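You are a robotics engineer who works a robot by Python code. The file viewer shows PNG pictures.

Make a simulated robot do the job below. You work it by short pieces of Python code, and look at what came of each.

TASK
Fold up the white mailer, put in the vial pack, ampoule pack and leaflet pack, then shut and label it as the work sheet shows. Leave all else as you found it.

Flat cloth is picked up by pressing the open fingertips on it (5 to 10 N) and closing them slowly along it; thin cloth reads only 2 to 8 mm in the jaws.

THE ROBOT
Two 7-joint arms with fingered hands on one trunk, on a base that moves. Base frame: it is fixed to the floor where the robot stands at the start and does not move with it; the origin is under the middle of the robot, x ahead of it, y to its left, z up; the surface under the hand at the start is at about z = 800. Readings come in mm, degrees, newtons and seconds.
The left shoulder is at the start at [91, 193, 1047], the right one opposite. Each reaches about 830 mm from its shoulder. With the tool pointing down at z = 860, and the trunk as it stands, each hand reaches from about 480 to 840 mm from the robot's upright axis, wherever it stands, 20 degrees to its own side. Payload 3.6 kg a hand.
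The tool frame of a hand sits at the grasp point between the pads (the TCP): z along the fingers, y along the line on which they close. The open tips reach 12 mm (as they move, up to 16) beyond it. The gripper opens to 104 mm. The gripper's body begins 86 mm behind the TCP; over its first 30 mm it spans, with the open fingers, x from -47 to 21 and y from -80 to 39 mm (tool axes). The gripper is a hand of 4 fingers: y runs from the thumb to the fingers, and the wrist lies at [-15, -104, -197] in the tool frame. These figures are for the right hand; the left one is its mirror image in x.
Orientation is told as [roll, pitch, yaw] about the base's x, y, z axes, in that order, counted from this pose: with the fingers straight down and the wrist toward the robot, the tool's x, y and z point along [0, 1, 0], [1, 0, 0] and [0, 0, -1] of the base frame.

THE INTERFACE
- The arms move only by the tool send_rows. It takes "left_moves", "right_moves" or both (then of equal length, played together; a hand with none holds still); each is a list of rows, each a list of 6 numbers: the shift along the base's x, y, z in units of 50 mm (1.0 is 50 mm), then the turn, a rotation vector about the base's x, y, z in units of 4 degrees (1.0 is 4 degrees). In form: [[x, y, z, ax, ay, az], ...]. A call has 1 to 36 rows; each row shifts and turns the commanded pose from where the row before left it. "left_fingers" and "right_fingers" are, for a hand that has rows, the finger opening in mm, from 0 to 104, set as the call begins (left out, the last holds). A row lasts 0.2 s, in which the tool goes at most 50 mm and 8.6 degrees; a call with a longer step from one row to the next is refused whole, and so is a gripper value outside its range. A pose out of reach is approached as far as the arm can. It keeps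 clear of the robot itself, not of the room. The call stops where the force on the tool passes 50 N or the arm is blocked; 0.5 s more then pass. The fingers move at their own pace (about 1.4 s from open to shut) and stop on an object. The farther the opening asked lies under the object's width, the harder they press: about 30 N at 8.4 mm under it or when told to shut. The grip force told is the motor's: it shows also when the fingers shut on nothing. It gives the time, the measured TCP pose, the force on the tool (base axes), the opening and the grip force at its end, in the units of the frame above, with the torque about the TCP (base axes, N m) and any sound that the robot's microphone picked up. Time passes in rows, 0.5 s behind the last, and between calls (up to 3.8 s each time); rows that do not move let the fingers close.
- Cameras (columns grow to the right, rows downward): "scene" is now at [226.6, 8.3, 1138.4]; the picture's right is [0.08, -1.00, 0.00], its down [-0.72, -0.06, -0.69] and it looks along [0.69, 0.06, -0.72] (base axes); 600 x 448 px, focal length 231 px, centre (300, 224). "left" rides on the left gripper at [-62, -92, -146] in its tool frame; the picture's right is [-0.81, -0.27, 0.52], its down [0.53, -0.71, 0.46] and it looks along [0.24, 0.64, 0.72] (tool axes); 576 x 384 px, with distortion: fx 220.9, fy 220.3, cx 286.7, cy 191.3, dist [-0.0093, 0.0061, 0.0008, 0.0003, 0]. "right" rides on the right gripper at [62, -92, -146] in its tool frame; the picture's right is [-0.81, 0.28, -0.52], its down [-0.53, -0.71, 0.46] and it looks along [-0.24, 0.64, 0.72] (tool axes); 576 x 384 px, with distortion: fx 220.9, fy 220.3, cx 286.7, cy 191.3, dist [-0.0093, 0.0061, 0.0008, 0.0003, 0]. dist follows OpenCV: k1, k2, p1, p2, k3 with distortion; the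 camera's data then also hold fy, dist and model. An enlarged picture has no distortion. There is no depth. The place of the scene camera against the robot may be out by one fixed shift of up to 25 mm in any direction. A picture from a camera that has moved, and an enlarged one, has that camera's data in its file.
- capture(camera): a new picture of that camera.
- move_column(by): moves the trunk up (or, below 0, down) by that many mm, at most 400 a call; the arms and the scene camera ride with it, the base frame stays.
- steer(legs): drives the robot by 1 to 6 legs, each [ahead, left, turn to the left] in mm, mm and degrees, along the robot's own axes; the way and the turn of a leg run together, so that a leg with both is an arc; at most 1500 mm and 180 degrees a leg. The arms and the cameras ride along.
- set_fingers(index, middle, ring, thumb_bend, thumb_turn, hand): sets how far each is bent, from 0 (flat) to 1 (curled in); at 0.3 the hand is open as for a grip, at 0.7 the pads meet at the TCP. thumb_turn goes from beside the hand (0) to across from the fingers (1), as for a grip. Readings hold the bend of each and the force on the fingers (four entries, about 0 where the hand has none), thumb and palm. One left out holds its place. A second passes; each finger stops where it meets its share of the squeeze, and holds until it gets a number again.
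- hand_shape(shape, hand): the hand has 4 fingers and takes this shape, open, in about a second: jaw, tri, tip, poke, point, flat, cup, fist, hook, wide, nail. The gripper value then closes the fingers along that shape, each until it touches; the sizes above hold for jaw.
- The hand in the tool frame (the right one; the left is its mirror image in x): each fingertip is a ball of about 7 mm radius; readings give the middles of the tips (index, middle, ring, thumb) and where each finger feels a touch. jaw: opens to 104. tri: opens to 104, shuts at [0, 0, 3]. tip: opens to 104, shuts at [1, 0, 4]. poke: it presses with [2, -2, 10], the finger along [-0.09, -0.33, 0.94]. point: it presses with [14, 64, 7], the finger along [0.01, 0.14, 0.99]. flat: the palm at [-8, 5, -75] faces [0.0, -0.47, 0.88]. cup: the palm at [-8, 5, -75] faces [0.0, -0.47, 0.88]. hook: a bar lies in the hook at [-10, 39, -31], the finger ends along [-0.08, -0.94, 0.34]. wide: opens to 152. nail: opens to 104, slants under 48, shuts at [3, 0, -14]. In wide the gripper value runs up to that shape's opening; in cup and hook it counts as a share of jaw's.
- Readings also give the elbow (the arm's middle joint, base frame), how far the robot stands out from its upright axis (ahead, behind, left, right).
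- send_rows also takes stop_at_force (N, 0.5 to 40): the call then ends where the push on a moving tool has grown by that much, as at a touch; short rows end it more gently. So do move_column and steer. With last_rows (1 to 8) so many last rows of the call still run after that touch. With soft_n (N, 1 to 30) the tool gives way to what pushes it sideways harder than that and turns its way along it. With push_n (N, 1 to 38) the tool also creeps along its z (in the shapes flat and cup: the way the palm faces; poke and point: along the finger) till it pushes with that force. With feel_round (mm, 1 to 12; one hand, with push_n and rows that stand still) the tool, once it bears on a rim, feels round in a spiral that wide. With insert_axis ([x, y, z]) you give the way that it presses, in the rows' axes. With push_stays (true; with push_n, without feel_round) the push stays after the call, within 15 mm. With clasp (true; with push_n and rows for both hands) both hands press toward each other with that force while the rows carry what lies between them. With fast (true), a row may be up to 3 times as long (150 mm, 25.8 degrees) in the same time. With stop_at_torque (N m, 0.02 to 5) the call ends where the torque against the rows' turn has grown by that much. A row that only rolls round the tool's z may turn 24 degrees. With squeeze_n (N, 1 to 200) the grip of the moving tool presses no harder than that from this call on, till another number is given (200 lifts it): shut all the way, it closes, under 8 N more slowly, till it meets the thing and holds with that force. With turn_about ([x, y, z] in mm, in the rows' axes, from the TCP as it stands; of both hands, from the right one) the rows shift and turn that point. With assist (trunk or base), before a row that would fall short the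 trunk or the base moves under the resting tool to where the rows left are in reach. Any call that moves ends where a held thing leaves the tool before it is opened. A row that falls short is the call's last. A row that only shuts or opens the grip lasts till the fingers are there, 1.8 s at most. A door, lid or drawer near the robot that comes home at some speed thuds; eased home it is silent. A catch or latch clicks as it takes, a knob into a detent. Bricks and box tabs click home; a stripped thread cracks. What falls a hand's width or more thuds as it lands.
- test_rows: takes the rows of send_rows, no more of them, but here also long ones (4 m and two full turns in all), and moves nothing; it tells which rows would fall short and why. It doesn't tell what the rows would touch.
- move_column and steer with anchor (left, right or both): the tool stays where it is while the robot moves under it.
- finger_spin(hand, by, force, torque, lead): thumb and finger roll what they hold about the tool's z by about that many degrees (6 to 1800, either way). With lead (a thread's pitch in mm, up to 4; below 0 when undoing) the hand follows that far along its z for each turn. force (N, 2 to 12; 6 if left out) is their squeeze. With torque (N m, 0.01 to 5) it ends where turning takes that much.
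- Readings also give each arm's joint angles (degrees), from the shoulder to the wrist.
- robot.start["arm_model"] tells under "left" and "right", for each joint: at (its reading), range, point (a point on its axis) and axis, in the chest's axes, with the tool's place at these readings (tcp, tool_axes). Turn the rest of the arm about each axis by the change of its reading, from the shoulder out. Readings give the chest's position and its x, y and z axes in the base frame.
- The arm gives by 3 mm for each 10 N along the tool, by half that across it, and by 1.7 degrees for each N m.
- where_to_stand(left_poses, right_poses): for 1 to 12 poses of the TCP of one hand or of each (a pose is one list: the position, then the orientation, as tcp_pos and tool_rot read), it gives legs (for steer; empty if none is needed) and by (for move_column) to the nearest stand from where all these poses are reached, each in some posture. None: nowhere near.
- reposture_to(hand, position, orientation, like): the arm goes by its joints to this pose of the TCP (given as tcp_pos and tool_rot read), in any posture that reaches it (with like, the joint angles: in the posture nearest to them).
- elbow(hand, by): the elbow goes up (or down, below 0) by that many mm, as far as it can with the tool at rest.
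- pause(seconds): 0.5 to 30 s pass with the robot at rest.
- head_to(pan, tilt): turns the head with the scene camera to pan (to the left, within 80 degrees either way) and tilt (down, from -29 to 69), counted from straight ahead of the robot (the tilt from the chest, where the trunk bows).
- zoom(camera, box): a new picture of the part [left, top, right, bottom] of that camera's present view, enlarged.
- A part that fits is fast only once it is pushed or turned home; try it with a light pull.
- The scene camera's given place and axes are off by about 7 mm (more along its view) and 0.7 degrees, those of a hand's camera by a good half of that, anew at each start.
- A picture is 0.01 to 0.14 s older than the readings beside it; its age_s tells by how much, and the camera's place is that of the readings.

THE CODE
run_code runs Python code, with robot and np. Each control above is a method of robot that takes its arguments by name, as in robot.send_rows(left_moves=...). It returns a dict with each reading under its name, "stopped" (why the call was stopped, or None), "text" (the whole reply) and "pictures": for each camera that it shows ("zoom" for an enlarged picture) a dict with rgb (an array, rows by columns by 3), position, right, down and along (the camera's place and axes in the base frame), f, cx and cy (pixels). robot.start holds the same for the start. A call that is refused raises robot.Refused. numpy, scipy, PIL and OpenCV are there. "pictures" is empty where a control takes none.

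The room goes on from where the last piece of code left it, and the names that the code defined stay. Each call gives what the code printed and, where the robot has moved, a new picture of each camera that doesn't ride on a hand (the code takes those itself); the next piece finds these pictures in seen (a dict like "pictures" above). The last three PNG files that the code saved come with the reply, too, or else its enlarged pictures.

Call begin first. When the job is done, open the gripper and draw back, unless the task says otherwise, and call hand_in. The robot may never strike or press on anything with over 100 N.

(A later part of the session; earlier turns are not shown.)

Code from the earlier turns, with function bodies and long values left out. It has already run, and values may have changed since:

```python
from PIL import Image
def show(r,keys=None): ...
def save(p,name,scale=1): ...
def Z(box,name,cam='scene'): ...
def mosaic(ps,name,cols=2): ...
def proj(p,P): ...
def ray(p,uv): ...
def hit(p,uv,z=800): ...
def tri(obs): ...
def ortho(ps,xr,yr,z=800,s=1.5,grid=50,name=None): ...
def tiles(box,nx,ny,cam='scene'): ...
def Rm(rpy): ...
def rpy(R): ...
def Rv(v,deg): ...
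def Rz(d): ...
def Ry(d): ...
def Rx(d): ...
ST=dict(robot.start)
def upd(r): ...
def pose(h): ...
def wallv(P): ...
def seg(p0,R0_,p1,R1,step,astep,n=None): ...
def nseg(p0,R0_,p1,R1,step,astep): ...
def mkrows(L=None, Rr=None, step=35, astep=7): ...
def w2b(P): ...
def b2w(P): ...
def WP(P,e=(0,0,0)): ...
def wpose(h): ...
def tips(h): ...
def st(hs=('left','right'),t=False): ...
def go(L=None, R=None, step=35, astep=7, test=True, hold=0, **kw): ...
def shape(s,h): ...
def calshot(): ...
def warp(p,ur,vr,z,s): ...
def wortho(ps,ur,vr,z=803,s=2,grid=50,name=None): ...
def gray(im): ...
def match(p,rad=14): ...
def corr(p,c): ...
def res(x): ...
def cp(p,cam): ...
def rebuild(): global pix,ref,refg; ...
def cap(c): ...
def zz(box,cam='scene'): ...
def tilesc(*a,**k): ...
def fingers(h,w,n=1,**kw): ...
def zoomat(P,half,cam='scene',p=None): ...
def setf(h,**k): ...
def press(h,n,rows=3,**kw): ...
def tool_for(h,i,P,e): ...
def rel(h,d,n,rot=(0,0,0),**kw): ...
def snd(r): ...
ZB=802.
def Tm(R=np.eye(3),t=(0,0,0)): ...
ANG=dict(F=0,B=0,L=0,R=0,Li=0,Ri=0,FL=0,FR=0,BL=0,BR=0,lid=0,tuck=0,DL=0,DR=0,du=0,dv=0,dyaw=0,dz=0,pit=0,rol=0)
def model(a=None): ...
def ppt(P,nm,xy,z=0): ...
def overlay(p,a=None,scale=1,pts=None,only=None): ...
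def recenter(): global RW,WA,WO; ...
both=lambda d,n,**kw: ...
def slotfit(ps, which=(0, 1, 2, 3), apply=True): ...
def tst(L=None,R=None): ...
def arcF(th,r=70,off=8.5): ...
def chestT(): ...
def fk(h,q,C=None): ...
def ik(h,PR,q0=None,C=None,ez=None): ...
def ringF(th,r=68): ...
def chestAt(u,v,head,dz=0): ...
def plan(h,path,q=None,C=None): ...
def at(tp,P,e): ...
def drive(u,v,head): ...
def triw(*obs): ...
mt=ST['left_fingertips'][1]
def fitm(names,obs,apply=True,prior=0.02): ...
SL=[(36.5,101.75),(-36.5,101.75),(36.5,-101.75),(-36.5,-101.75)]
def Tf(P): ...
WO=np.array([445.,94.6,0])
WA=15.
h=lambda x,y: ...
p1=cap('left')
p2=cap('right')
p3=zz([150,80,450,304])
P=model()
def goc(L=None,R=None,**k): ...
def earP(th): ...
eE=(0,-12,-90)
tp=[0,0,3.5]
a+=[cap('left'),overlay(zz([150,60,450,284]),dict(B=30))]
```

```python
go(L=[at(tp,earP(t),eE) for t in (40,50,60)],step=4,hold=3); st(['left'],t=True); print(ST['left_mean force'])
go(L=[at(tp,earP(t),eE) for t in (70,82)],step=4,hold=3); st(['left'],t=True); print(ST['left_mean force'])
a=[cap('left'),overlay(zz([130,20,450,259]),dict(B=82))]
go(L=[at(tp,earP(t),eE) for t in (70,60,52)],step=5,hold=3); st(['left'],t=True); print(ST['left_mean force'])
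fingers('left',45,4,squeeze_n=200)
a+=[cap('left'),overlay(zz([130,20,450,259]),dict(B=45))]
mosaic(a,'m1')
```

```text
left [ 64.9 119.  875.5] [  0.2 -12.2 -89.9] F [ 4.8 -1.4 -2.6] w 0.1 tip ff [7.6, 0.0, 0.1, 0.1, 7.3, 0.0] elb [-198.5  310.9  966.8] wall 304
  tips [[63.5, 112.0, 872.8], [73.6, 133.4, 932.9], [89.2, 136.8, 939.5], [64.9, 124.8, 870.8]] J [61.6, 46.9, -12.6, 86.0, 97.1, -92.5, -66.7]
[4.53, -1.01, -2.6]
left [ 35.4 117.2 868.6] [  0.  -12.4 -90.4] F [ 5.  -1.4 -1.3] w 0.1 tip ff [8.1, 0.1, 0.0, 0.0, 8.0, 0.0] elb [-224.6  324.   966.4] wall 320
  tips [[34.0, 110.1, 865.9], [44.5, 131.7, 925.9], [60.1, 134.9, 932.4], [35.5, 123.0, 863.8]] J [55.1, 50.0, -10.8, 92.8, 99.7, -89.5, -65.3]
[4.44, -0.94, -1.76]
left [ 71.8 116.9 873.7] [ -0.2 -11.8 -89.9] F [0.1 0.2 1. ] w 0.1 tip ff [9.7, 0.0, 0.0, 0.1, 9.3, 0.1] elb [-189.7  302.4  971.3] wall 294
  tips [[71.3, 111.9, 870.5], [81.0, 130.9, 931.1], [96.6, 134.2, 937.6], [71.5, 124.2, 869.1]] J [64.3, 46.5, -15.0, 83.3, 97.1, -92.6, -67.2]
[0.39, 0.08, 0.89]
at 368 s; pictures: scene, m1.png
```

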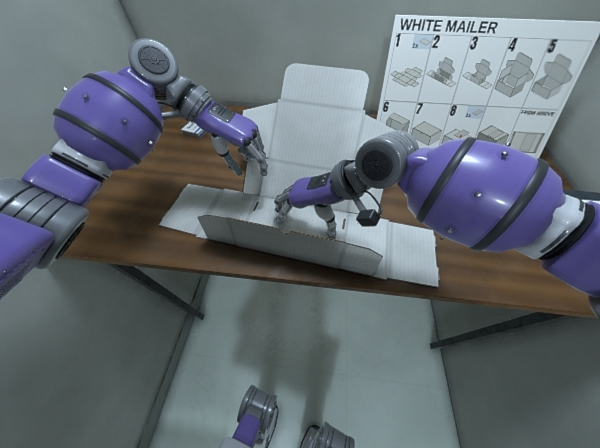

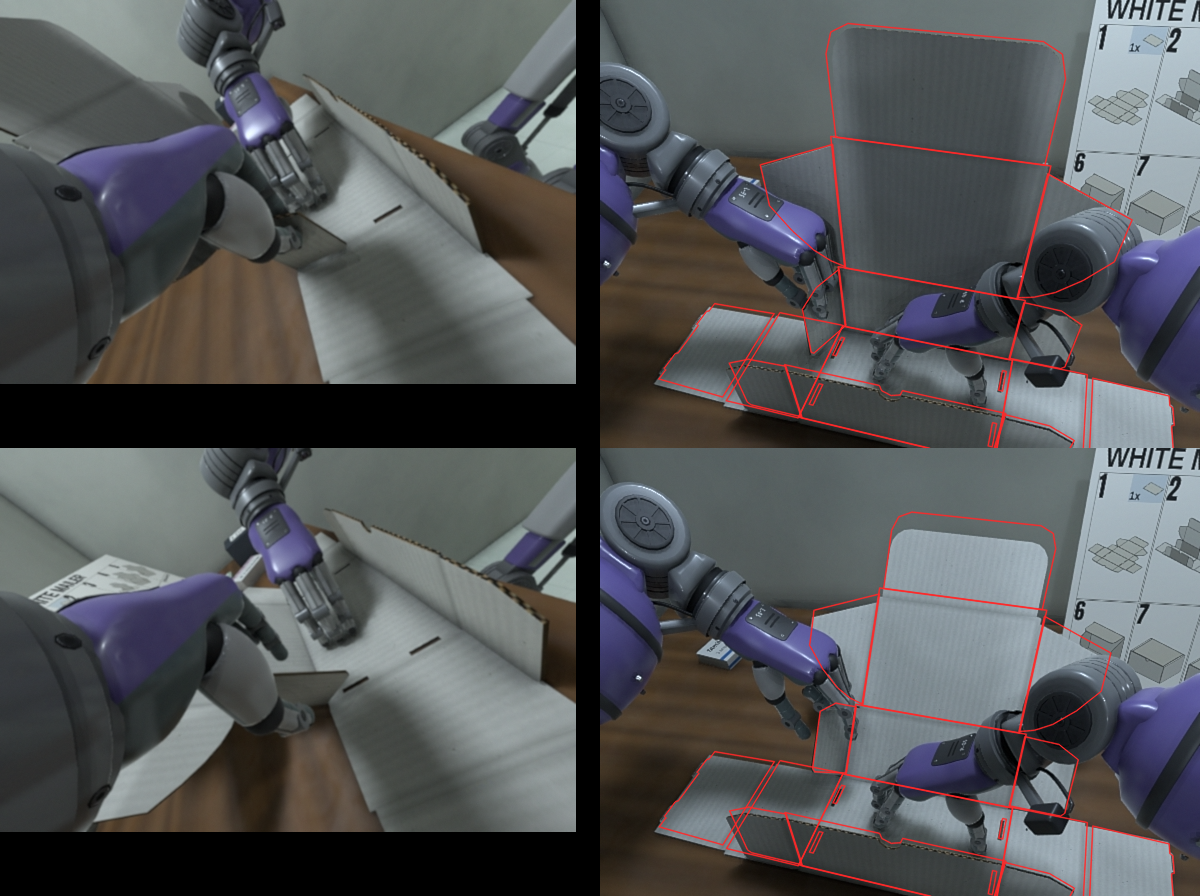

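```python
ANG.update(B=42,lid=-3,tuck=-2)
fingers('left',70,3); it=ST['left_fingertips'][0]
def earQ(al,B=41): return ppt(model(dict(B=B,BL=al)),'BL',(45,-52),8.5)
print(tips('left')[0],earQ(73))
go(L=[at(it,earQ(al),(0,-5,-90)) for al in(73,55,40,25,10,0)],step=4,hold=3); st(['left'],t=True); print(ST['left_mean force'])
a=[cap('left')]
go(L=[at(it,earQ(-10,38),(0,-5,-90))],step=3,hold=3); st(['left'],t=True); print(ST['left_mean force'])
a.append(overlay(zz([150,60,350,209]),dict(B=38,BL=-10)))
go(L=[at(it,earQ(35),(0,-5,-90)),at(it,earQ(35)+[-30,40,60],(0,0,-80))],step=12)
a+=[overlay(cap('left'),dict(BL=27)),overlay(zz([150,60,350,209]),dict(BL=27))]
mosaic(a,'m1')
```

```text
[ 71.9  75.4 878.2] [ 78.9 109.5 870.5]
left [102.5 190.7 842.9] [  0.1  -5.  -90. ] F [ 0.7 -0.6 -0.6] w 70.2 tip ff [0.5, 0.0, 0.0, 0.1, 0.1, 0.0] elb [-168.1  300.3  995. ] wall 290
  tips [[101.0, 149.0, 842.3], [112.0, 198.5, 889.4], [126.6, 202.3, 898.2], [102.5, 233.7, 836.4]] J [72.1, 46.9, -19.2, 65.3, 90.7, -97.0, -80.9]
[-0.01, -0.21, 0.25]
left [110.6 192.4 834.7] [  0.1  -4.9 -90.1] F [0.3 0.1 1. ] w 71.4 tip ff [0.9, 0.0, 0.0, 0.1, 0.0, 0.0] elb [-161.8  292.6  996.9] wall 281
  tips [[110.1, 150.3, 835.3], [120.1, 200.1, 881.2], [134.7, 203.8, 890.1], [110.7, 235.4, 828.3]] J [73.7, 45.6, -20.1, 61.4, 89.6, -96.9, -83.4]
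[-0.78, -0.52, 1.02]
at 382 s; pictures: scene, m1.png
```

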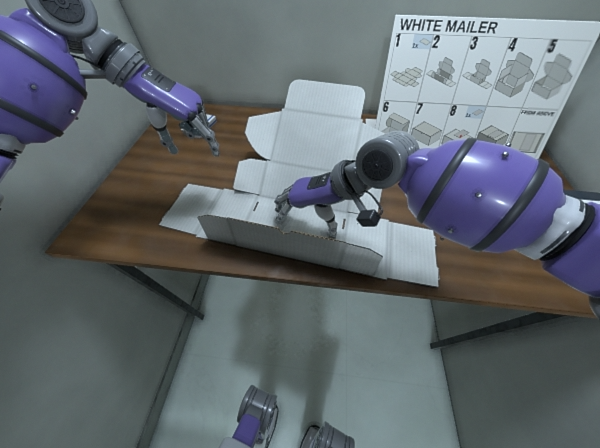

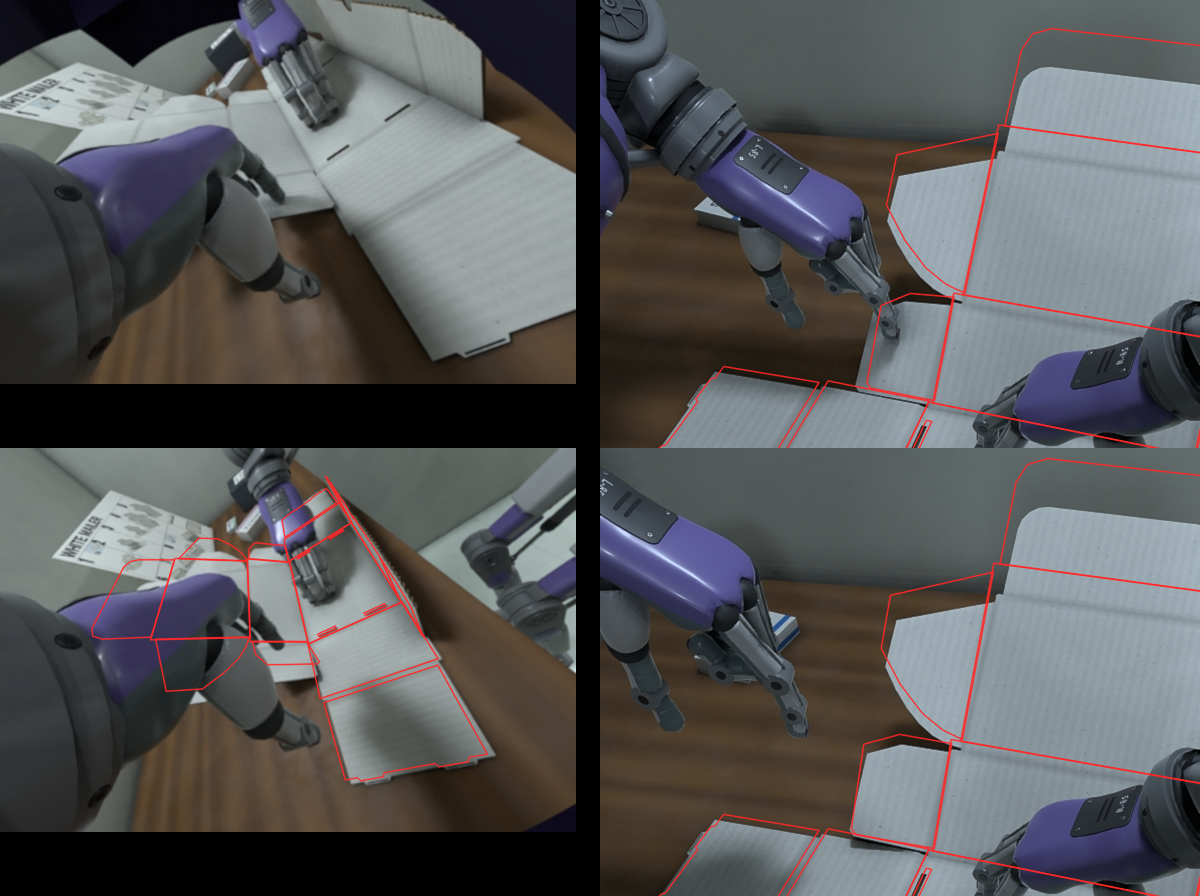

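```python
q=zz([150,60,350,209]); p1=cap('left'); slotfit([p1,zz([200,150,380,284]),cap('right')])
fitm(['B','lid','BL','tuck'],[(q,(350,297),'B',(88,105.5)),(q,(267,302),'BL',(65,-70)),(q,(250,382),'BL',(65,-6)),(q,(396,146),'lid',(135.5,97.5)),(q,(296,172),'DL',(79,-101)),(q,(550,72),'tuck',(81,-20)),(p1,(319,229),'BL',(65,-6))]); recenter()
print('base',b2w(list(ST['robot x, y, heading'][:2])+[0]),ST['robot x, y, heading'][2]-WA)
ft=[10.6,59.1,4.4]
def dtop(B,lid,v=122,DL=0): return ppt(model(dict(B=B,lid=lid,DL=DL)),'DL',(v-96.5,-(129-(v-96.5)*28/79)))
for B,l in[(38,-4),(60,12),(90,20),(128,25)]: print(B,dtop(B,l))
plan('left',[at(ft,dtop(38,-4)+[15,0,-25],(0,15,0)),at(ft,dtop(60,12)+[8,0,-25],(0,5,0)),at(ft,dtop(90,20)+[8,0,-25],(0,0,-10)),at(ft,dtop(128,25)+[25,0,0],(0,0,-20))])
plan('right',[([0,-235,812],(0,-1.5,10)),([0,-225,812],(0,-1.5,45))])
```

```text
slots 6 pose [-2.9  1.   0.6] rms 2.04
{'B': 37.5, 'lid': -12.9, 'BL': 7.9, 'tuck': 3.5} res mm [0.9 1.3 1.6 2.6 2.8 9.1 3.2]
frame [447.4  66.    0. ] 5.17
base [-465.6  -73.9    0. ] -8.37252504356939
38 [238.3 122.  923.3]
60 [150.6 122.  992.3]
90 [  28.5  122.  1002.7]
128 [-91.6 122.  925.8]
l [ 87  31 -27  76  37 -99  22] err 0.0 elb [ -97.  218. 1011.] wr [ 148.  127. 1135.] wall 200
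l [  75   40  -17  114   41 -112   35] err 0.0 elb [-142.  269.  984.] wr [  13.  126. 1182.] wall 256
l [  55   48    3  143   55 -114   38] err 0.6 elb [-216.  321.  962.] wr [-123.  155. 1180.] wall 316
l [  31   38   30  143   70 -114   15] err 57.3 elb [-302.  305.  903.] wr [-146.  226. 1133.] wall 310
r [ 76  46 -65 123  31 -73  52] err 0.1 elb [-272. -504.  983.] wr [-105. -269. 1006.] wall -497
r [ 80  49 -65 114  60 -55   6] err 0.0 elb [-273. -517. 1002.] wr [ -67. -313. 1006.] wall -509
at 384 s; pictures: 537_zoom.png, 539_zoom.png
```

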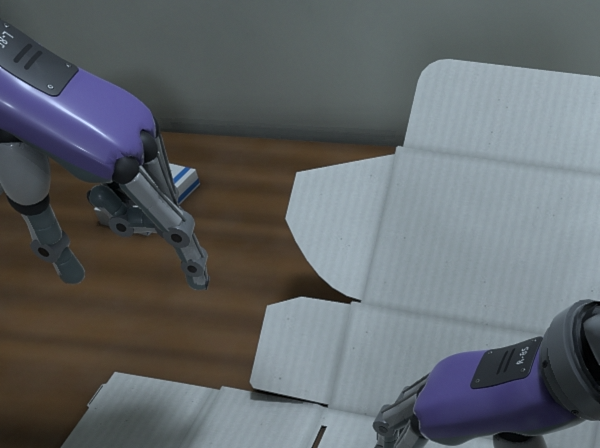

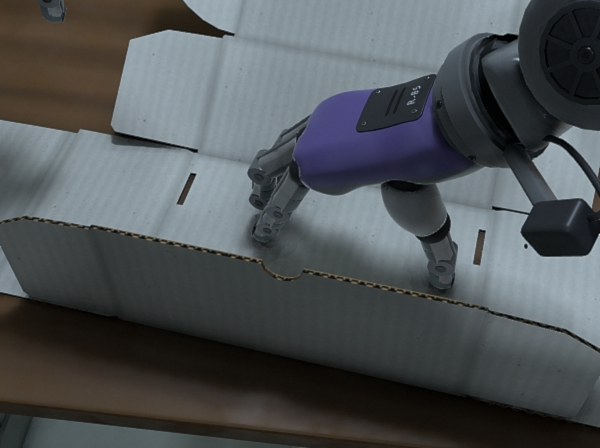

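```python
go(L=([60,260,930],(0,0,-80)))
shape('flat','left'); setf('left',thumb_bend=1.0,thumb_turn=1.0); upd(robot.pause(seconds=1)); print(ST['left_fingertips'])
it=ST['left_fingertips'][0]
def backP(th,r=100,off=9,v=70):
    t=np.radians(th); return np.array([69.5+r*np.cos(t)+off*np.sin(t),v,ZB+r*np.sin(t)-off*np.cos(t)])
plan('left',[at(it,[140,200,835],(0,-5,-85)),at(it,[140,75,835],(0,-8,-90)),at(it,backP(60),(0,-8,-100)),at(it,backP(90,v=60),(0,-5,-105)),at(it,backP(128,v=50),(0,0,-105))])
```

```text
[[-11.3, 96.0, -24.2], [11.0, 105.3, -19.0], [32.2, 97.6, -24.0], [-37.8, 40.9, -48.2]]
l [  96   41  -26   12   79  -96 -113] err 7.3 elb [-102.  265. 1062.] wr [138. 411. 993.] wall 247
l [ 82  36 -23  40  85 -94 -94] err 0.0 elb [-118.  249. 1001.] wr [166. 298. 978.] wall 232
l [  92   34  -27   33   83 -104 -100] err 0.0 elb [ -93.  232. 1037.] wr [ 192.  285. 1027.] wall 213
l [  82   40  -24   60   88 -107  -88] err 0.0 elb [-125.  266. 1007.] wr [ 160.  261. 1057.] wall 250
l [  67   48  -19   86   91 -103  -75] err 0.0 elb [-177.  305.  980.] wr [  92.  237. 1059.] wall 296
at 390 s; pictures: scene
```

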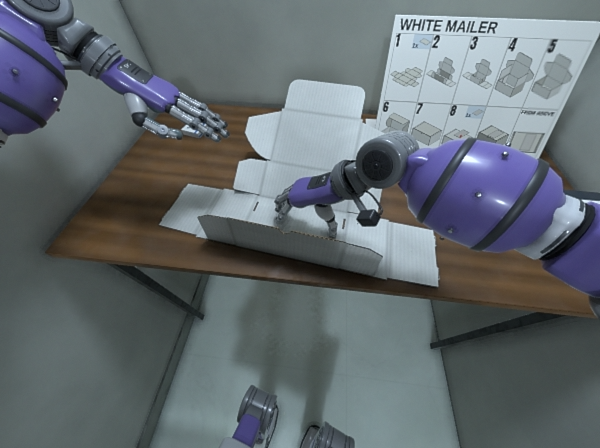

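```python
setf('left',thumb_bend=1.0,thumb_turn=1.0); print(ST['left_fingertips'],ST['left_bend'])
press('right',3,6); st(['right'])
go(L=([20,200,940],(0,0,-75)))
r=upd(robot.steer(legs=[[30,55,0]],anchor='right')); print(r['stopped'],b2w(list(ST['robot x, y, heading'][:2])+[0])); st(t=True)
press('right',20,6,push_stays=True); st(['right'])
slotfit([cap('left'),zz([200,150,400,299]),cap('right')])
it=ST['left_fingertips'][0]
plan('left',[at(it,[140,200,835],(0,-5,-85)),at(it,[140,75,835],(0,-8,-90))])
```

```text
[[-11.3, 96.0, -24.2], [11.0, 105.3, -19.0], [32.2, 97.6, -24.0], [-37.8, 40.9, -48.2]] [0.0, 0.01, 0.0, 0.98, 0.06]
right [ 10.6 -23.3 813.4] [-0.2 -1.7 84.8] F [0.4 1.  1.6] w 92.6 jaw ff [0.0, 1.4, 0.0, 0.1, 0.7, 0.0] elb [-139.9 -377.6 1035. ] 
None [-427.2  -21.6    0. ]
left [ 57.1 248.5 941.1] [  0.2  -0.2 -74.9] F [-0.1  0.  -0.4] w 50.4 fingers ff [0.0, 0.0, 0.0, 0.0, 0.0, 0.0] elb [-212.9  431.6 1029.1] wall 425
  tips [[71.1, 152.9, 965.6], [95.1, 149.8, 960.5], [113.5, 162.7, 965.6], [31.5, 198.6, 989.0]] J [48.9, 66.6, -0.1, 104.0, 100.2, -88.7, -46.8]
right [ 10.1 -24.5 813.2] [-0.1 -1.4 84.7] F [0.5 1.2 2.3] w 92.5 jaw ff [0.0, 0.9, 0.0, 0.0, 1.9, 0.0] elb [-133.2 -382.6 1034.5] 
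  tips [[9.7, 33.3, 811.9], [26.8, 33.8, 810.9], [43.2, 32.8, 814.2], [5.2, -79.0, 810.5]] J [98.9, 28.1, -87.2, 101.6, 85.5, -50.9, -25.5]
right [  9.5 -22.7 812.8] [-0.3 -1.5 84.9] F [-2.  -0.1 18.7] w 93.7 jaw ff [0.0, 7.8, 0.1, 0.0, 11.1, 0.0] elb [-130.1 -382.8 1033.1] 
slots 7 pose [ 0.5  0.4 -0.1] rms 1.79
l [ 69  48 -16  56  89 -94 -89] err 0.1 elb [-136.  359.  990.] wr [147. 416. 990.] wall 344
l [ 69  39 -20  66  87 -90 -79] err 0.0 elb [-122.  317.  960.] wr [166. 298. 978.] wall 301
at 400 s; pictures: scene, 554_zoom.png
```

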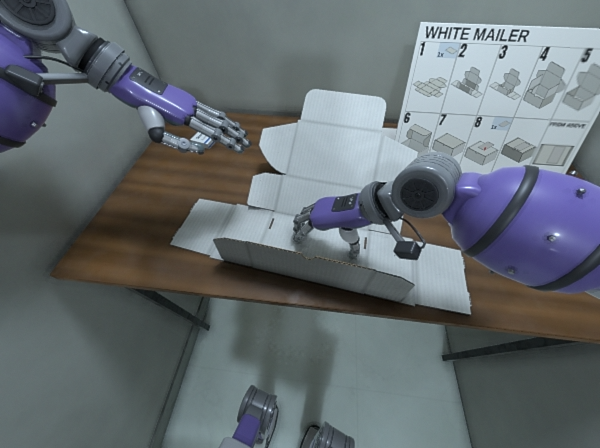

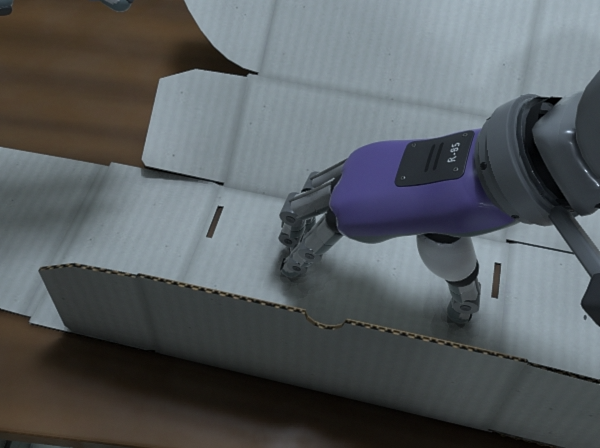

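```python
go(L=([90,200,960],(0,0,-80))); st(['left'])
shape('poke','left'); upd(robot.pause(seconds=0.6)); setf('left',index=0.03,middle=0.05,ring=0.05); upd(robot.pause(seconds=0.8)); print(ST['left_fingertips'],ST['left_bend'])
mosaic([zoomat([90,160,980],70)],'m1',1)
```

```text
left [ 90.6 199.  960.6] [  0.    0.3 -80. ] F [-0.3  0.5 -0.1] w 49.9 fingers ff [0.0, 0.1, 0.0, 0.1, 0.0, 0.0] elb [-152.3  390.5 1023. ] wall 377
[[-6.9, 43.9, 7.3], [10.1, 48.7, -5.3], [27.7, 38.1, -9.6], [-5.7, -2.5, -41.4]] [0.38, 0.41, 0.49, 1.0, 1.0]
at 407 s; pictures: scene, m1.png
```

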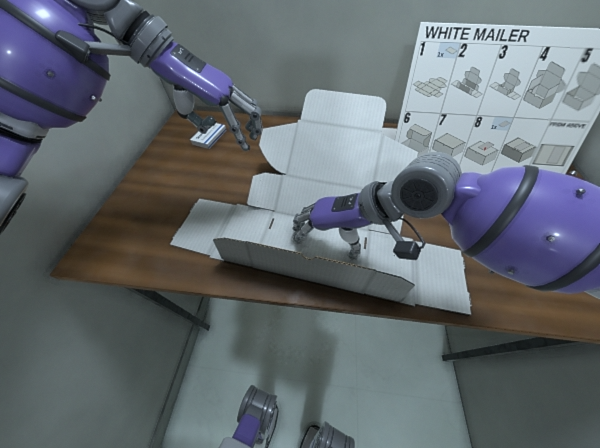

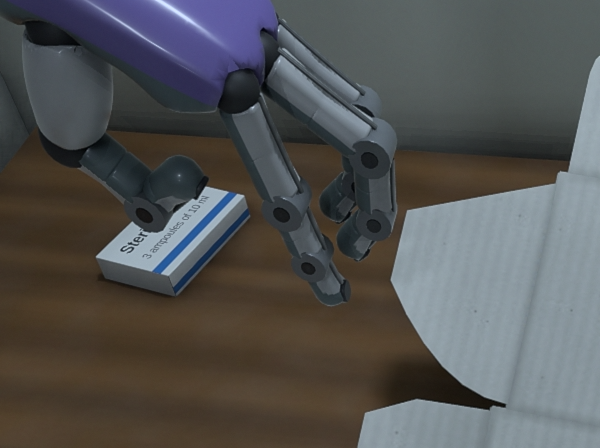

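```python
for i in range(3):
    setf('left',index=0.03,middle=0.05,ring=0.05); print(ST['left_fingertips'],ST['left_bend'])
    if max(ST['left_bend'][:3])<0.1: break
```

```text
[[-11.1, 90.4, -18.0], [10.3, 99.8, -13.3], [32.3, 91.7, -18.0], [-5.7, -2.5, -41.4]] [0.04, 0.05, 0.05, 1.0, 1.0]
at 411 s; pictures: scene
```

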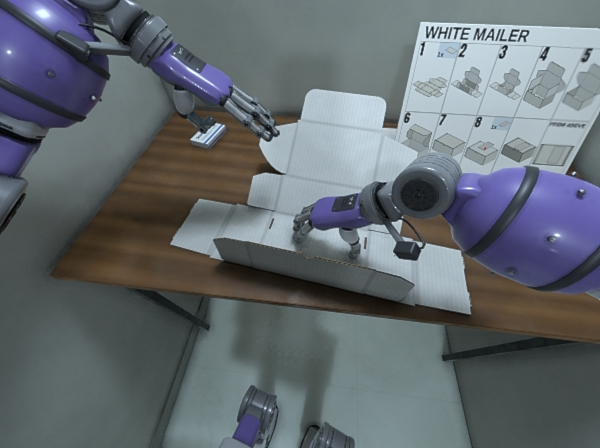

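```python
it=ST['left_fingertips'][0]
go(L=[at(it,[130,205,950],(0,0,-82)),at(it,[145,205,828],(0,-5,-88))],step=20); st(['left'])
go(L=[at(it,[145,68,826],(0,-8,-92))],step=7); st(['left'],t=True)
a=[overlay(zz([150,60,450,284]))]
go(L=[at(it,backP(t,v=66),(0,-8,y)) for t,y in((35,-95),(50,-100),(65,-104))],step=5,hold=3); st(['left'],t=True); print(ST['left_mean force'])
a.append(overlay(zz([150,20,450,244]),dict(B=65,lid=0)))
go(L=[at(it,backP(t,v=60),(0,-6,y)) for t,y in((78,-105),(88,-105))],step=5,hold=3); st(t=True); print(ST['left_mean force'])
a.append(overlay(zz([130,0,490,269]),dict(B=88,lid=0))); a.append(cap('left'))
mosaic(a,'m1')
```

```text
left [153.2 295.  801.5] [  0.1  -5.4 -87.9] F [0.3 0.2 0.2] w 83.8 fingers ff [0.1, 0.0, 0.0, 0.0, 0.0, 0.0] elb [-119.1  350.1 1000.4] wall 333
left [159.7 154.7 795.3] [  0.   -7.7 -92. ] F [ 0.8  1.  -1.6] w 86.0 fingers ff [0.1, 0.1, 0.1, 0.0, 0.0, 1.6] elb [-105.9  303.6  963.4] wall 286
  tips [[146.1, 63.3, 832.2], [167.5, 58.2, 820.8], [189.0, 65.1, 825.4], [154.3, 162.9, 836.0]] J [71.7, 36.7, -22.2, 62.5, 86.5, -90.5, -81.0]
left [151.6 146.9 858. ] [  -0.2   -7.7 -103.9] F [ 1.3  0.1 -1.2] w 87.5 fingers ff [1.6, 0.1, 0.0, 0.1, 0.1, 0.0] elb [-84.9 300.  994.9] wall 279
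  tips [[118.2, 59.4, 898.3], [139.4, 50.8, 883.5], [161.8, 53.2, 888.0], [148.1, 156.0, 898.7]] J [80.3, 37.1, -26.1, 62.8, 90.5, -101.7, -82.9]
[1.05, 0.53, -0.78]
left [113.3 142.5 874.4] [  -0.3   -6.3 -105. ] F [ 1.9  0.1 -0.7] w 89.0 fingers ff [1.4, 0.1, 0.1, 0.0, 0.0, 0.0] elb [-105.9  326.3  983.6] wall 308
  tips [[83.1, 51.0, 914.5], [99.1, 46.1, 897.5], [121.6, 48.0, 902.2], [109.9, 150.7, 915.3]] J [74.3, 41.3, -23.5, 78.0, 93.3, -102.0, -74.5]
right [ 11.8 -22.7 813. ] [-0.6 -1.7 84.2] F [-0.9 -0.8 20.2] w 95.4 jaw ff [0.0, 9.0, 0.0, 0.0, 10.9, 0.0] elb [-130.8 -382.3 1035.1] 
  tips [[12.0, 35.1, 811.9], [28.3, 34.7, 811.1], [45.4, 34.3, 814.6], [6.8, -79.3, 810.6]] J [98.6, 27.9, -87.1, 101.5, 84.6, -50.4, -24.7]
[1.81, -0.05, 0.11]
at 429 s; pictures: scene, m1.png
```

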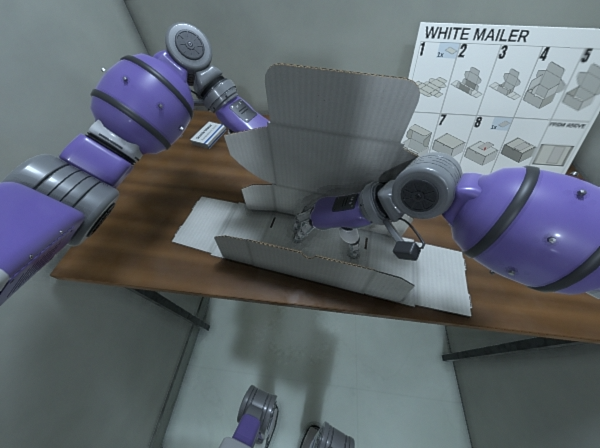

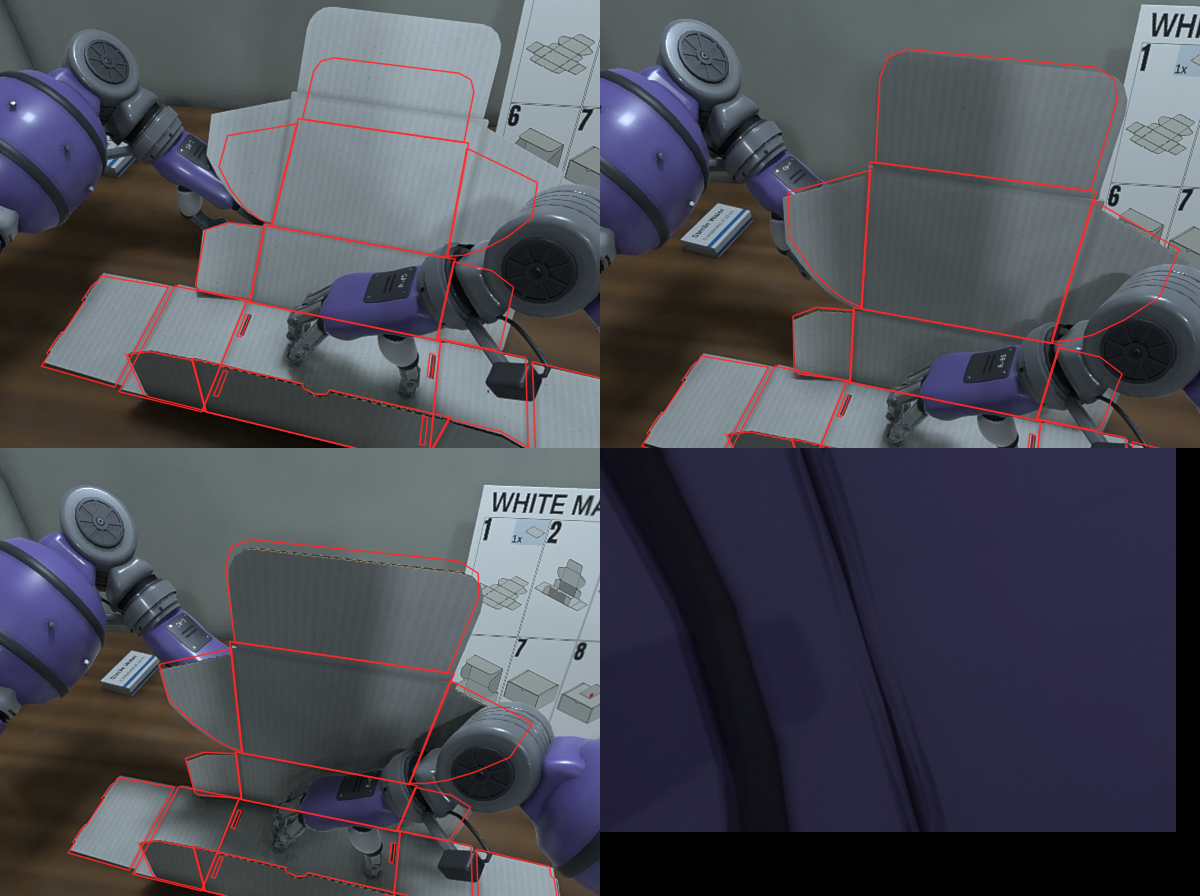

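```python
go(L=[at(it,backP(t,v=60),(0,-7,-104)) for t in (70,55)],step=8,hold=3); print(ST['left_mean force'])
go(R=[([8,-23,850],(0,0,85)),([0,-30,925],(0,0,80)),([-5,-230,925],(0,0,45))],step=25)
plan('right',[([-3,-234,815],(0,-1.5,45))])
goc(R=[([-3,-234,821],(0,-1.5,45))],step=20)
press('right',22,8,push_stays=True); st(t=True)
p3=zz([130,40,510,324]); slotfit([p3,cap('right')]); Image.fromarray(overlay(p3,dict(B=55,lid=-5),1.5)).save('o1.png')
```

```text
[0.31, 0.43, 0.03]
r [ 94  65 -85 121  68 -41   5] err 0.0 elb [-279. -513. 1071.] wr [ -70. -322. 1009.] wall -505
left [166.3 142.2 850.8] [   0.2   -7.2 -104.3] F [ 0.3  0.4 -0.4] w 84.1 fingers ff [0.0, 0.0, 0.0, 0.1, 0.1, 0.3] elb [ -75.5  286.5 1000.2] wall 265
  tips [[134.1, 57.7, 883.7], [153.3, 46.1, 875.5], [175.7, 48.3, 880.3], [162.6, 151.1, 891.5]] J [83.4, 34.3, -27.5, 56.5, 87.9, -101.4, -86.4]
right [  -2.3 -233.9  811.8] [-0.4 -2.3 44.7] F [-3.8 -2.5 21.5] w 103.4 jaw ff [0.1, 9.9, 0.0, 0.0, 12.5, 0.0] elb [-278.2 -513.  1072.5] 
  tips [[34.6, -189.4, 811.4], [48.0, -199.6, 810.8], [59.9, -211.3, 813.9], [-45.7, -275.4, 808.1]] J [94.0, 65.1, -85.9, 120.1, 66.6, -39.5, 5.4]
slots 3 pose [-1.1 -1.4 -0.4] rms 0.84
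at 442 s; pictures: scene, o1.png
```

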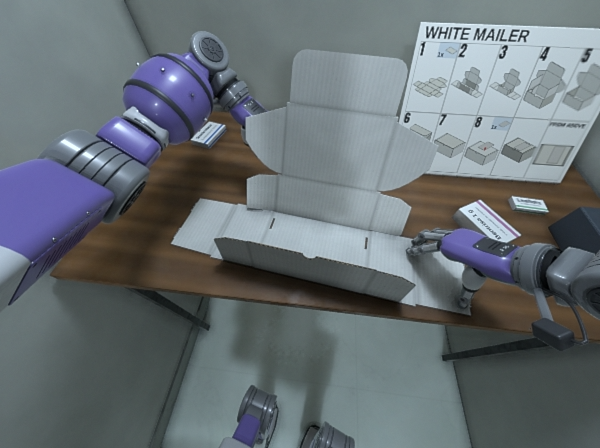

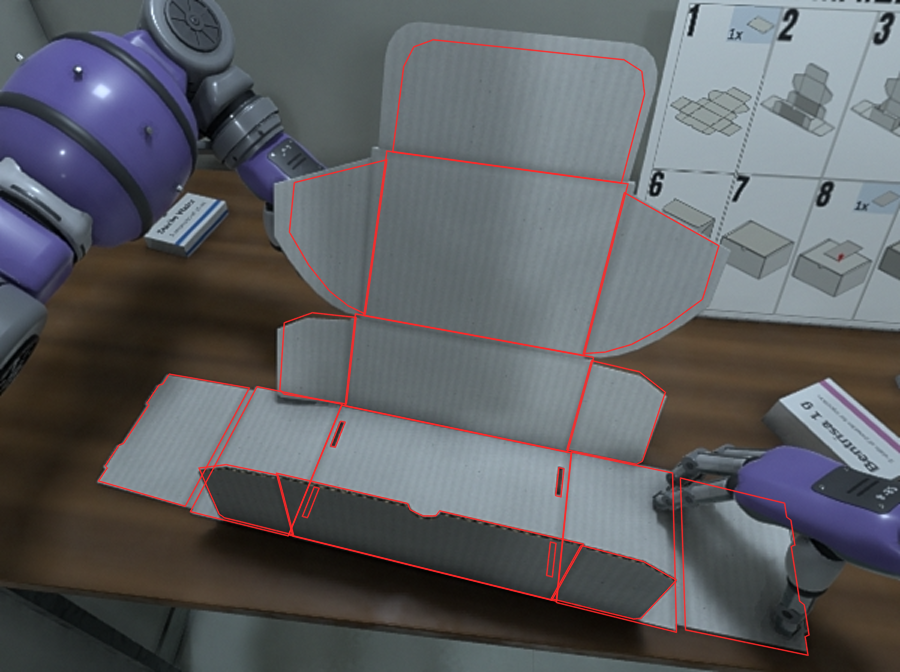

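```python
go(L=[at(it,backP(t,r=92,v=35),(0,-6,-106)) for t in (62,75,90,100,110)],step=5,hold=3); st(t=True); print(ST['left_mean force'])
a=[overlay(zz([130,40,510,324]),dict(B=110,lid=5))]
go(L=[at(it,backP(t,r=90,v=35),(0,-3,-106)) for t in (120,129)],step=4,hold=3); st(t=True); print(ST['left_mean force'])
a.append(overlay(zz([130,40,510,324]),dict(B=128,lid=8))); a.append(overlay(cap('right'),dict(B=128,lid=8))); a.append(cap('left'))
mosaic(a,'m1')
```

```text
left [ 82.1 117.1 862.4] [   0.1   -5.7 -105.9] F [ 1.6 -0.3 -0.1] w 89.0 fingers ff [1.6, 0.0, 0.1, 0.0, 0.1, 0.1] elb [-127.4  331.8  964.8] wall 316
  tips [[49.6, 25.6, 902.6], [66.3, 20.8, 884.6], [88.7, 22.2, 889.5], [78.4, 125.0, 903.3]] J [67.6, 41.6, -22.1, 89.2, 92.7, -99.0, -68.9]
right [  -1.3 -232.5  812. ] [-0.5 -2.3 44.9] F [-1.   0.3 21.7] w 100.9 jaw ff [0.0, 9.0, 0.1, 0.1, 12.8, 0.1] elb [-276.4 -512.1 1072.2] 
  tips [[35.4, -187.8, 811.6], [48.1, -199.0, 811.2], [60.8, -209.7, 814.2], [-43.2, -275.1, 808.2]] J [94.1, 65.0, -85.9, 120.1, 66.7, -39.7, 5.2]
[1.39, 0.47, 0.72]
left [ 55.6 117.7 854.2] [  -0.1   -3.3 -105.7] F [ 1.8 -1.   0.4] w 90.6 fingers ff [1.7, 0.0, 0.0, 0.1, 0.0, 0.0] elb [-145.9  343.4  957.9] wall 330
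  tips [[10.4, 28.4, 890.9], [39.8, 20.5, 872.2], [62.2, 21.8, 877.4], [51.5, 123.9, 895.4]] J [62.8, 44.2, -21.2, 97.3, 92.1, -97.2, -65.1]
right [  -1.7 -232.4  812. ] [-0.3 -2.2 45.1] F [-1.6  0.4 22. ] w 103.9 jaw ff [0.0, 8.9, 0.0, 0.0, 13.0, 0.0] elb [-278.8 -512.5 1072.5] 
  tips [[34.9, -187.6, 811.5], [47.9, -199.4, 809.9], [60.3, -209.3, 814.0], [-43.5, -273.6, 808.4]] J [94.2, 65.1, -85.9, 120.1, 67.1, -39.8, 4.8]
[1.18, 0.5, 1.42]
at 451 s; pictures: scene, m1.png
```

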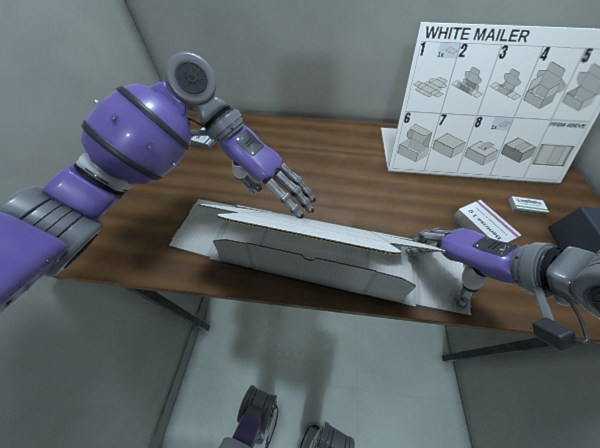

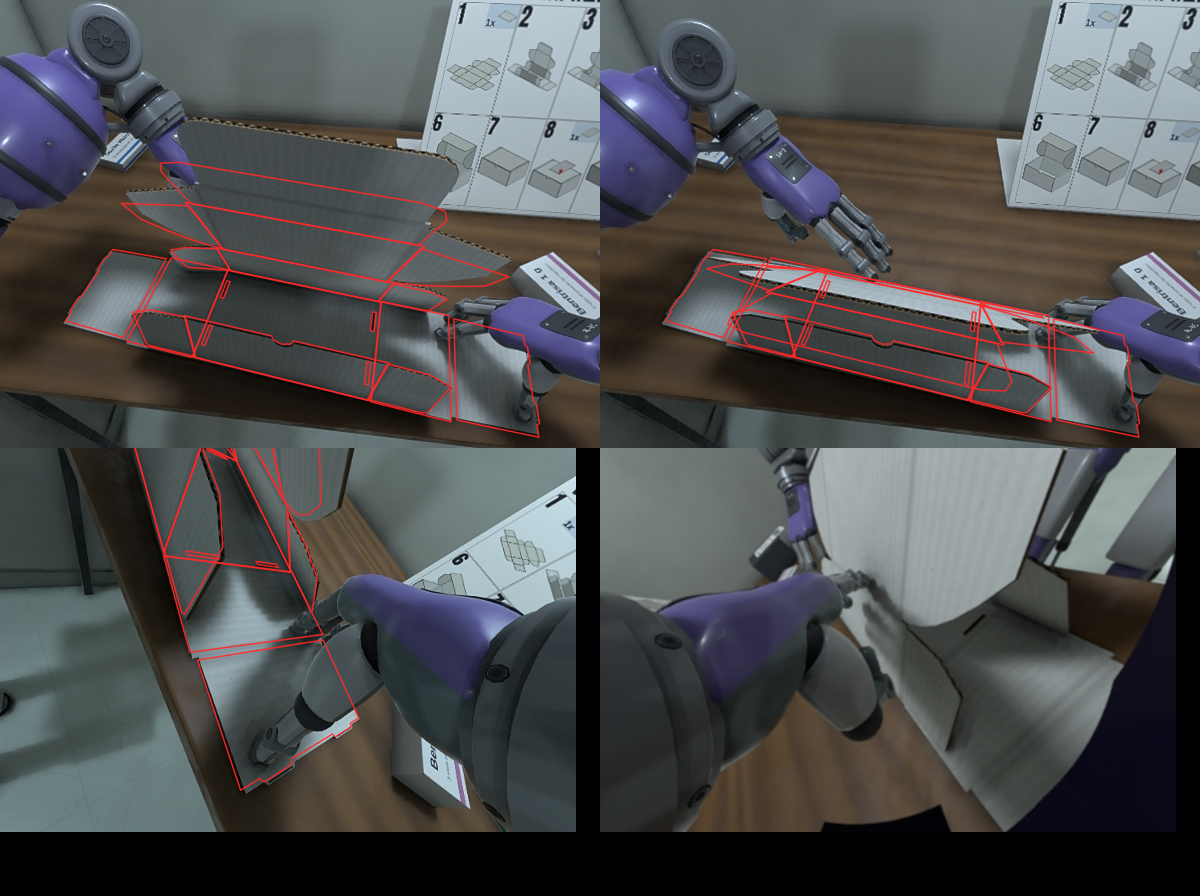

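```python
go(L=[at(it,backP(t,r=92,v=35),(0,-5,-106)) for t in (115,100,85,72)],step=6,hold=3)
upd(robot.pause(seconds=3)); st(t=True)
p2=cap('right'); p3=zz([130,0,530,299]); ANG.update(B=90,lid=0,tuck=0,BL=5)
mosaic([overlay(p2),overlay(p3)],'m1')
```

```text
left [139.9 116.4 861.7] [   0.3   -5.  -106.3] F [-0.5  0.3 -0.4] w 83.6 fingers ff [0.0, 0.1, 0.1, 0.0, 0.1, 0.0] elb [-81.8 292.2 984.8] wall 271
  tips [[103.4, 32.5, 890.6], [123.2, 20.0, 882.7], [145.7, 21.2, 887.8], [135.9, 123.9, 902.7]] J [79.3, 35.1, -26.8, 69.9, 88.1, -101.7, -77.9]
right [  -1.8 -232.5  812.3] [-0.3 -2.2 44.9] F [-3.4 -2.9 22.5] w 95.6 jaw ff [0.0, 10.3, 0.0, 0.0, 12.3, 0.1] elb [-277.  -513.  1068.8] 
  tips [[34.9, -187.8, 811.8], [47.9, -199.7, 810.2], [60.3, -209.6, 814.3], [-44.0, -275.5, 809.0]] J [94.2, 65.1, -85.9, 120.1, 67.0, -39.7, 4.8]
at 459 s; pictures: scene, m1.png
```

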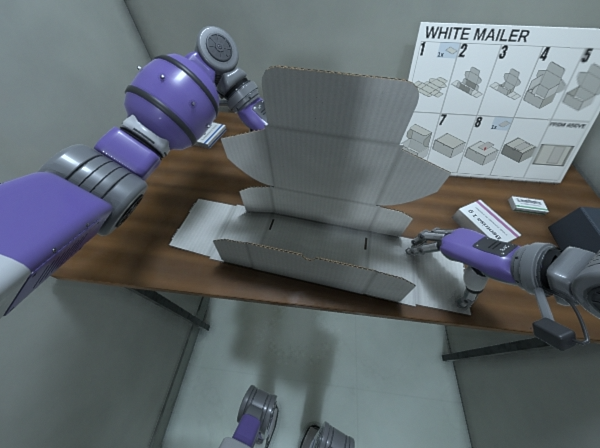

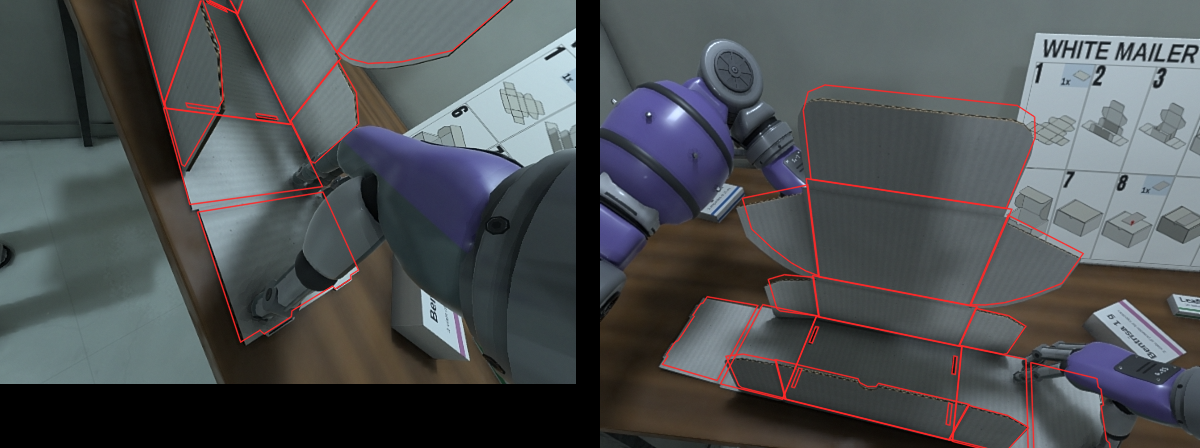

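```python
ANG.update(B=91,lid=2,tuck=2,F=95); recenter()
go(L=[at(it,[125,120,890],(0,-5,-100)),at(it,[125,190,885],(0,-5,-90))],step=20)
shape('point','left'); upd(robot.pause(seconds=1.5)); it=ST['left_fingertips'][0]; print(ST['left_fingertips'])
def earC(nm,al,e=45,z=852,off=8.5):
    su=1 if nm[0]=='B' else -1; sv=1 if nm[1]=='L' else -1; t=np.radians(al)
    return np.array([su*(69.5-e*np.sin(t)+off*np.cos(t)),sv*(104.5+e*np.cos(t)+off*np.sin(t)),z])
eL=(0,-25,-90)
plan('left',[at(it,earC('BL',al),eL) for al in(-15,60,128)]+[at(it,earC('FL',al),eL) for al in(-15,128)])
go(L=[at(it,earC('BL',-15)+[5,25,5],eL),at(it,earC('BL',-12),eL)],step=15)
go(L=[at(it,earC('BL',al),eL) for al in(10,30,50,70,90,110,120,128)],step=5,hold=3); st(['left'],t=True); print(ST['left_mean force'])
a=[overlay(zz([180,130,340,250]),dict(BL=128))]
go(L=[at(it,earC('BL',al),eL) for al in(100,70)],step=10,hold=2)
a.append(overlay(zz([180,130,340,250]),dict(BL=90))); a.append(overlay(cap('left'),dict(BL=90))); a.append(overlay(cap('right'),dict(BL=90)))
mosaic(a,'m1')
```

```text
frame [446.4  64.4   0. ] 4.82
[[-14.2, 63.2, -0.1], [10.2, -7.3, -57.5], [24.9, -10.0, -62.1], [-18.3, 32.1, -27.3]]
l [ 57  44  -6  69 104 -95 -85] err 0.0 elb [-169.  351.  947.] wr [119. 381. 960.] wall 339
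l [ 41  46   2  86 107 -91 -80] err 0.0 elb [-224.  370.  932.] wr [ 64. 370. 960.] wall 366
l [ 40  43  -1  94 104 -86 -74] err 0.0 elb [-226.  357.  918.] wr [ 58. 319. 960.] wall 353
l [ 11  40  27 111 108 -94 -77] err 0.0 elb [-346.  374.  914.] wr [-60. 381. 960.] wall 384
l [ 28  38  12 107 100 -90 -70] err 0.0 elb [-280.  347.  894.] wr [  0. 319. 960.] wall 350
left [ 42.4 142.2 824.1] [  0.1 -25.4 -89.9] F [-0.5  1.3  0.1] w 0.2 point ff [1.3, 0.0, 0.6, 0.0, 0.0, 0.1] elb [-227.   366.3  932.1] wall 362
  tips [[28.2, 85.1, 851.3], [52.4, 173.5, 872.9], [66.6, 178.4, 876.6], [24.0, 124.9, 862.5]] J [40.1, 46.0, -4.0, 94.0, 106.8, -82.3, -74.7]
[-0.65, 1.99, 0.0]
at 478 s; pictures: scene, m1.png
```

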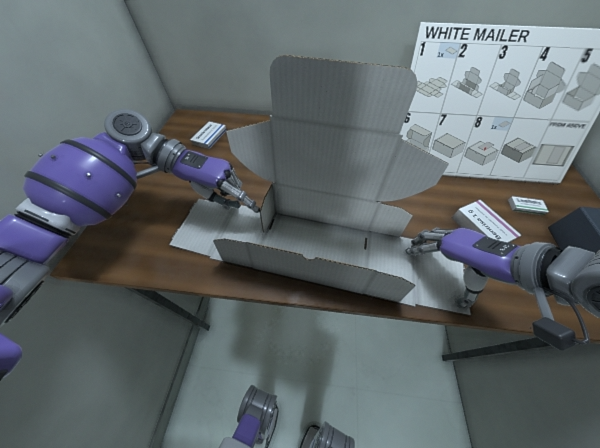

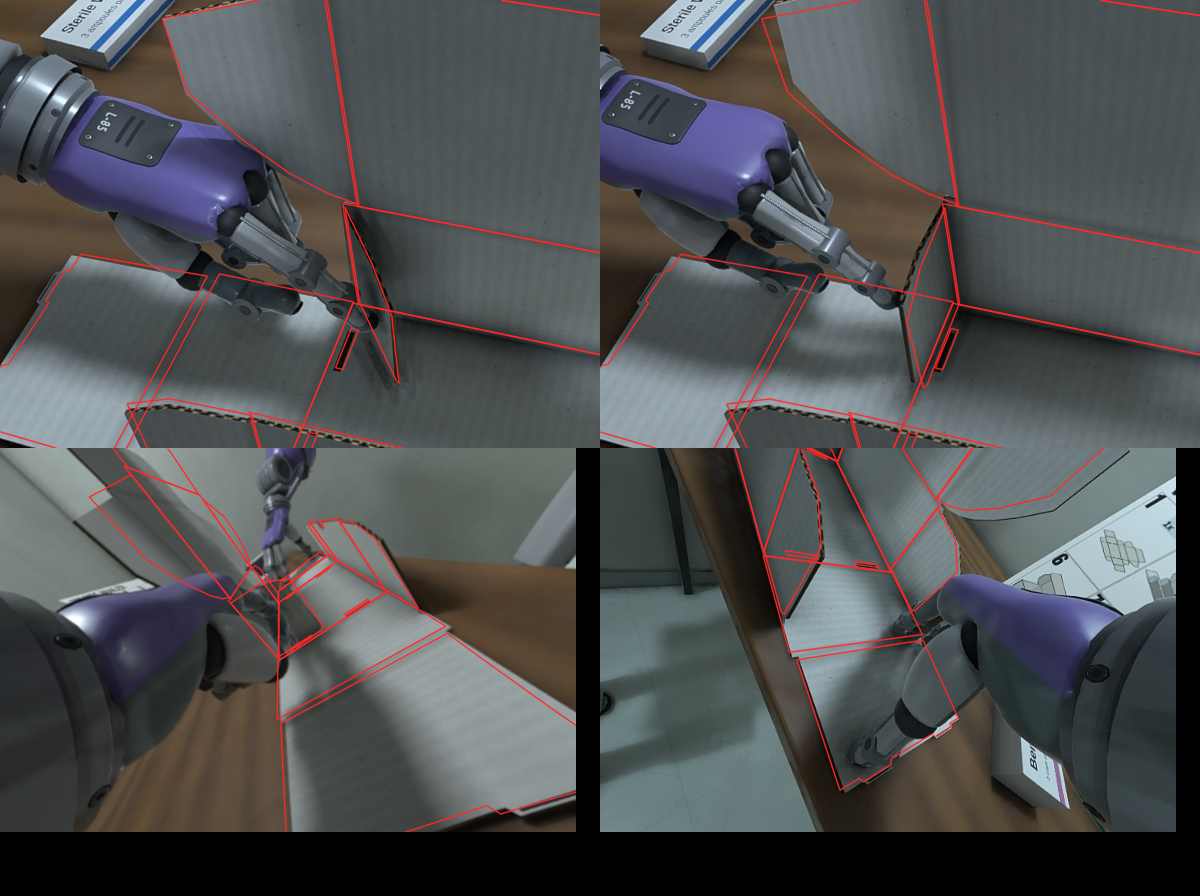

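```python
eL=(0,-30,-86)
go(L=[at(it,earC('BL',al,z=846),eL) for al in(90,110,125,133,139)],step=5,hold=4); st(['left'],t=True); print(ST['left_mean force'])
go(L=[at(it,earC('BL',al,z=846),eL) for al in(110,70)]+[at(it,[10,195,850],eL),at(it,[-95,195,850],eL),at(it,earC('FL',-14,z=848),eL)],step=15); st(['left'],t=True)
a=[overlay(zz([180,130,340,250]),dict(BL=90))]
go(L=[at(it,earC('FL',al,z=848),eL) for al in(10,30,50,70,90,110,125,136)],step=5,hold=4); st(['left'],t=True); print(ST['left_mean force'])
a.append(overlay(zz([180,160,340,280]),dict(BL=90,FL=136,F=90)))
go(L=[at(it,earC('FL',al,z=848),eL) for al in(105,70)]+[at(it,[-20,190,870],eL)],step=12,hold=2)
a.append(overlay(zz([190,170,330,275]),dict(BL=90,FL=90,F=90))); a.append(overlay(cap('left'),dict(BL=90,FL=90,F=90)))
mosaic(a,'m1')
```

```text
left [ 45.  132.6 814. ] [  0.1 -29.9 -86.2] F [-0.9  1.9  0.3] w 96.2 point ff [1.2, 0.1, 0.1, 0.0, 0.0, 0.0] elb [-238.6  358.9  911.6] wall 356
  tips [[35.0, 76.9, 845.3], [52.7, 168.1, 860.2], [67.9, 172.5, 863.3], [27.6, 117.1, 853.6]] J [36.6, 42.9, -1.5, 93.4, 107.8, -79.1, -76.7]
[-1.01, 1.24, -0.05]
left [-76.9 200.9 816.2] [ -0.1 -30.  -86.1] F [ 0.4  0.4 -1.2] w 96.2 point ff [0.0, 0.1, 0.0, 0.0, 0.0, 0.0] elb [-364.8  393.5  938. ] wall 406
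  tips [[-87.5, 146.9, 847.5], [-69.0, 236.6, 862.3], [-53.9, 241.0, 865.3], [-94.2, 185.6, 855.9]] J [2.9, 44.8, 24.6, 108.7, 116.1, -83.1, -83.5]
left [-19.4 139.6 819.8] [  0.3 -31.5 -84.4] F [ 1.3 19.9  5.4] w 96.2 point ff [0.7, 0.6, 19.6, 0.0, 0.0, 0.1] elb [-308.   379.2  919.4] wall 385
  tips [[-27.3, 85.2, 853.9], [-13.3, 177.3, 865.6], [0.7, 183.5, 869.0], [-36.5, 124.7, 859.8]] J [18.5, 44.5, 9.4, 107.3, 111.0, -74.8, -76.1]
[-0.8, 18.45, 5.59]
at 500 s; pictures: scene, m1.png
```

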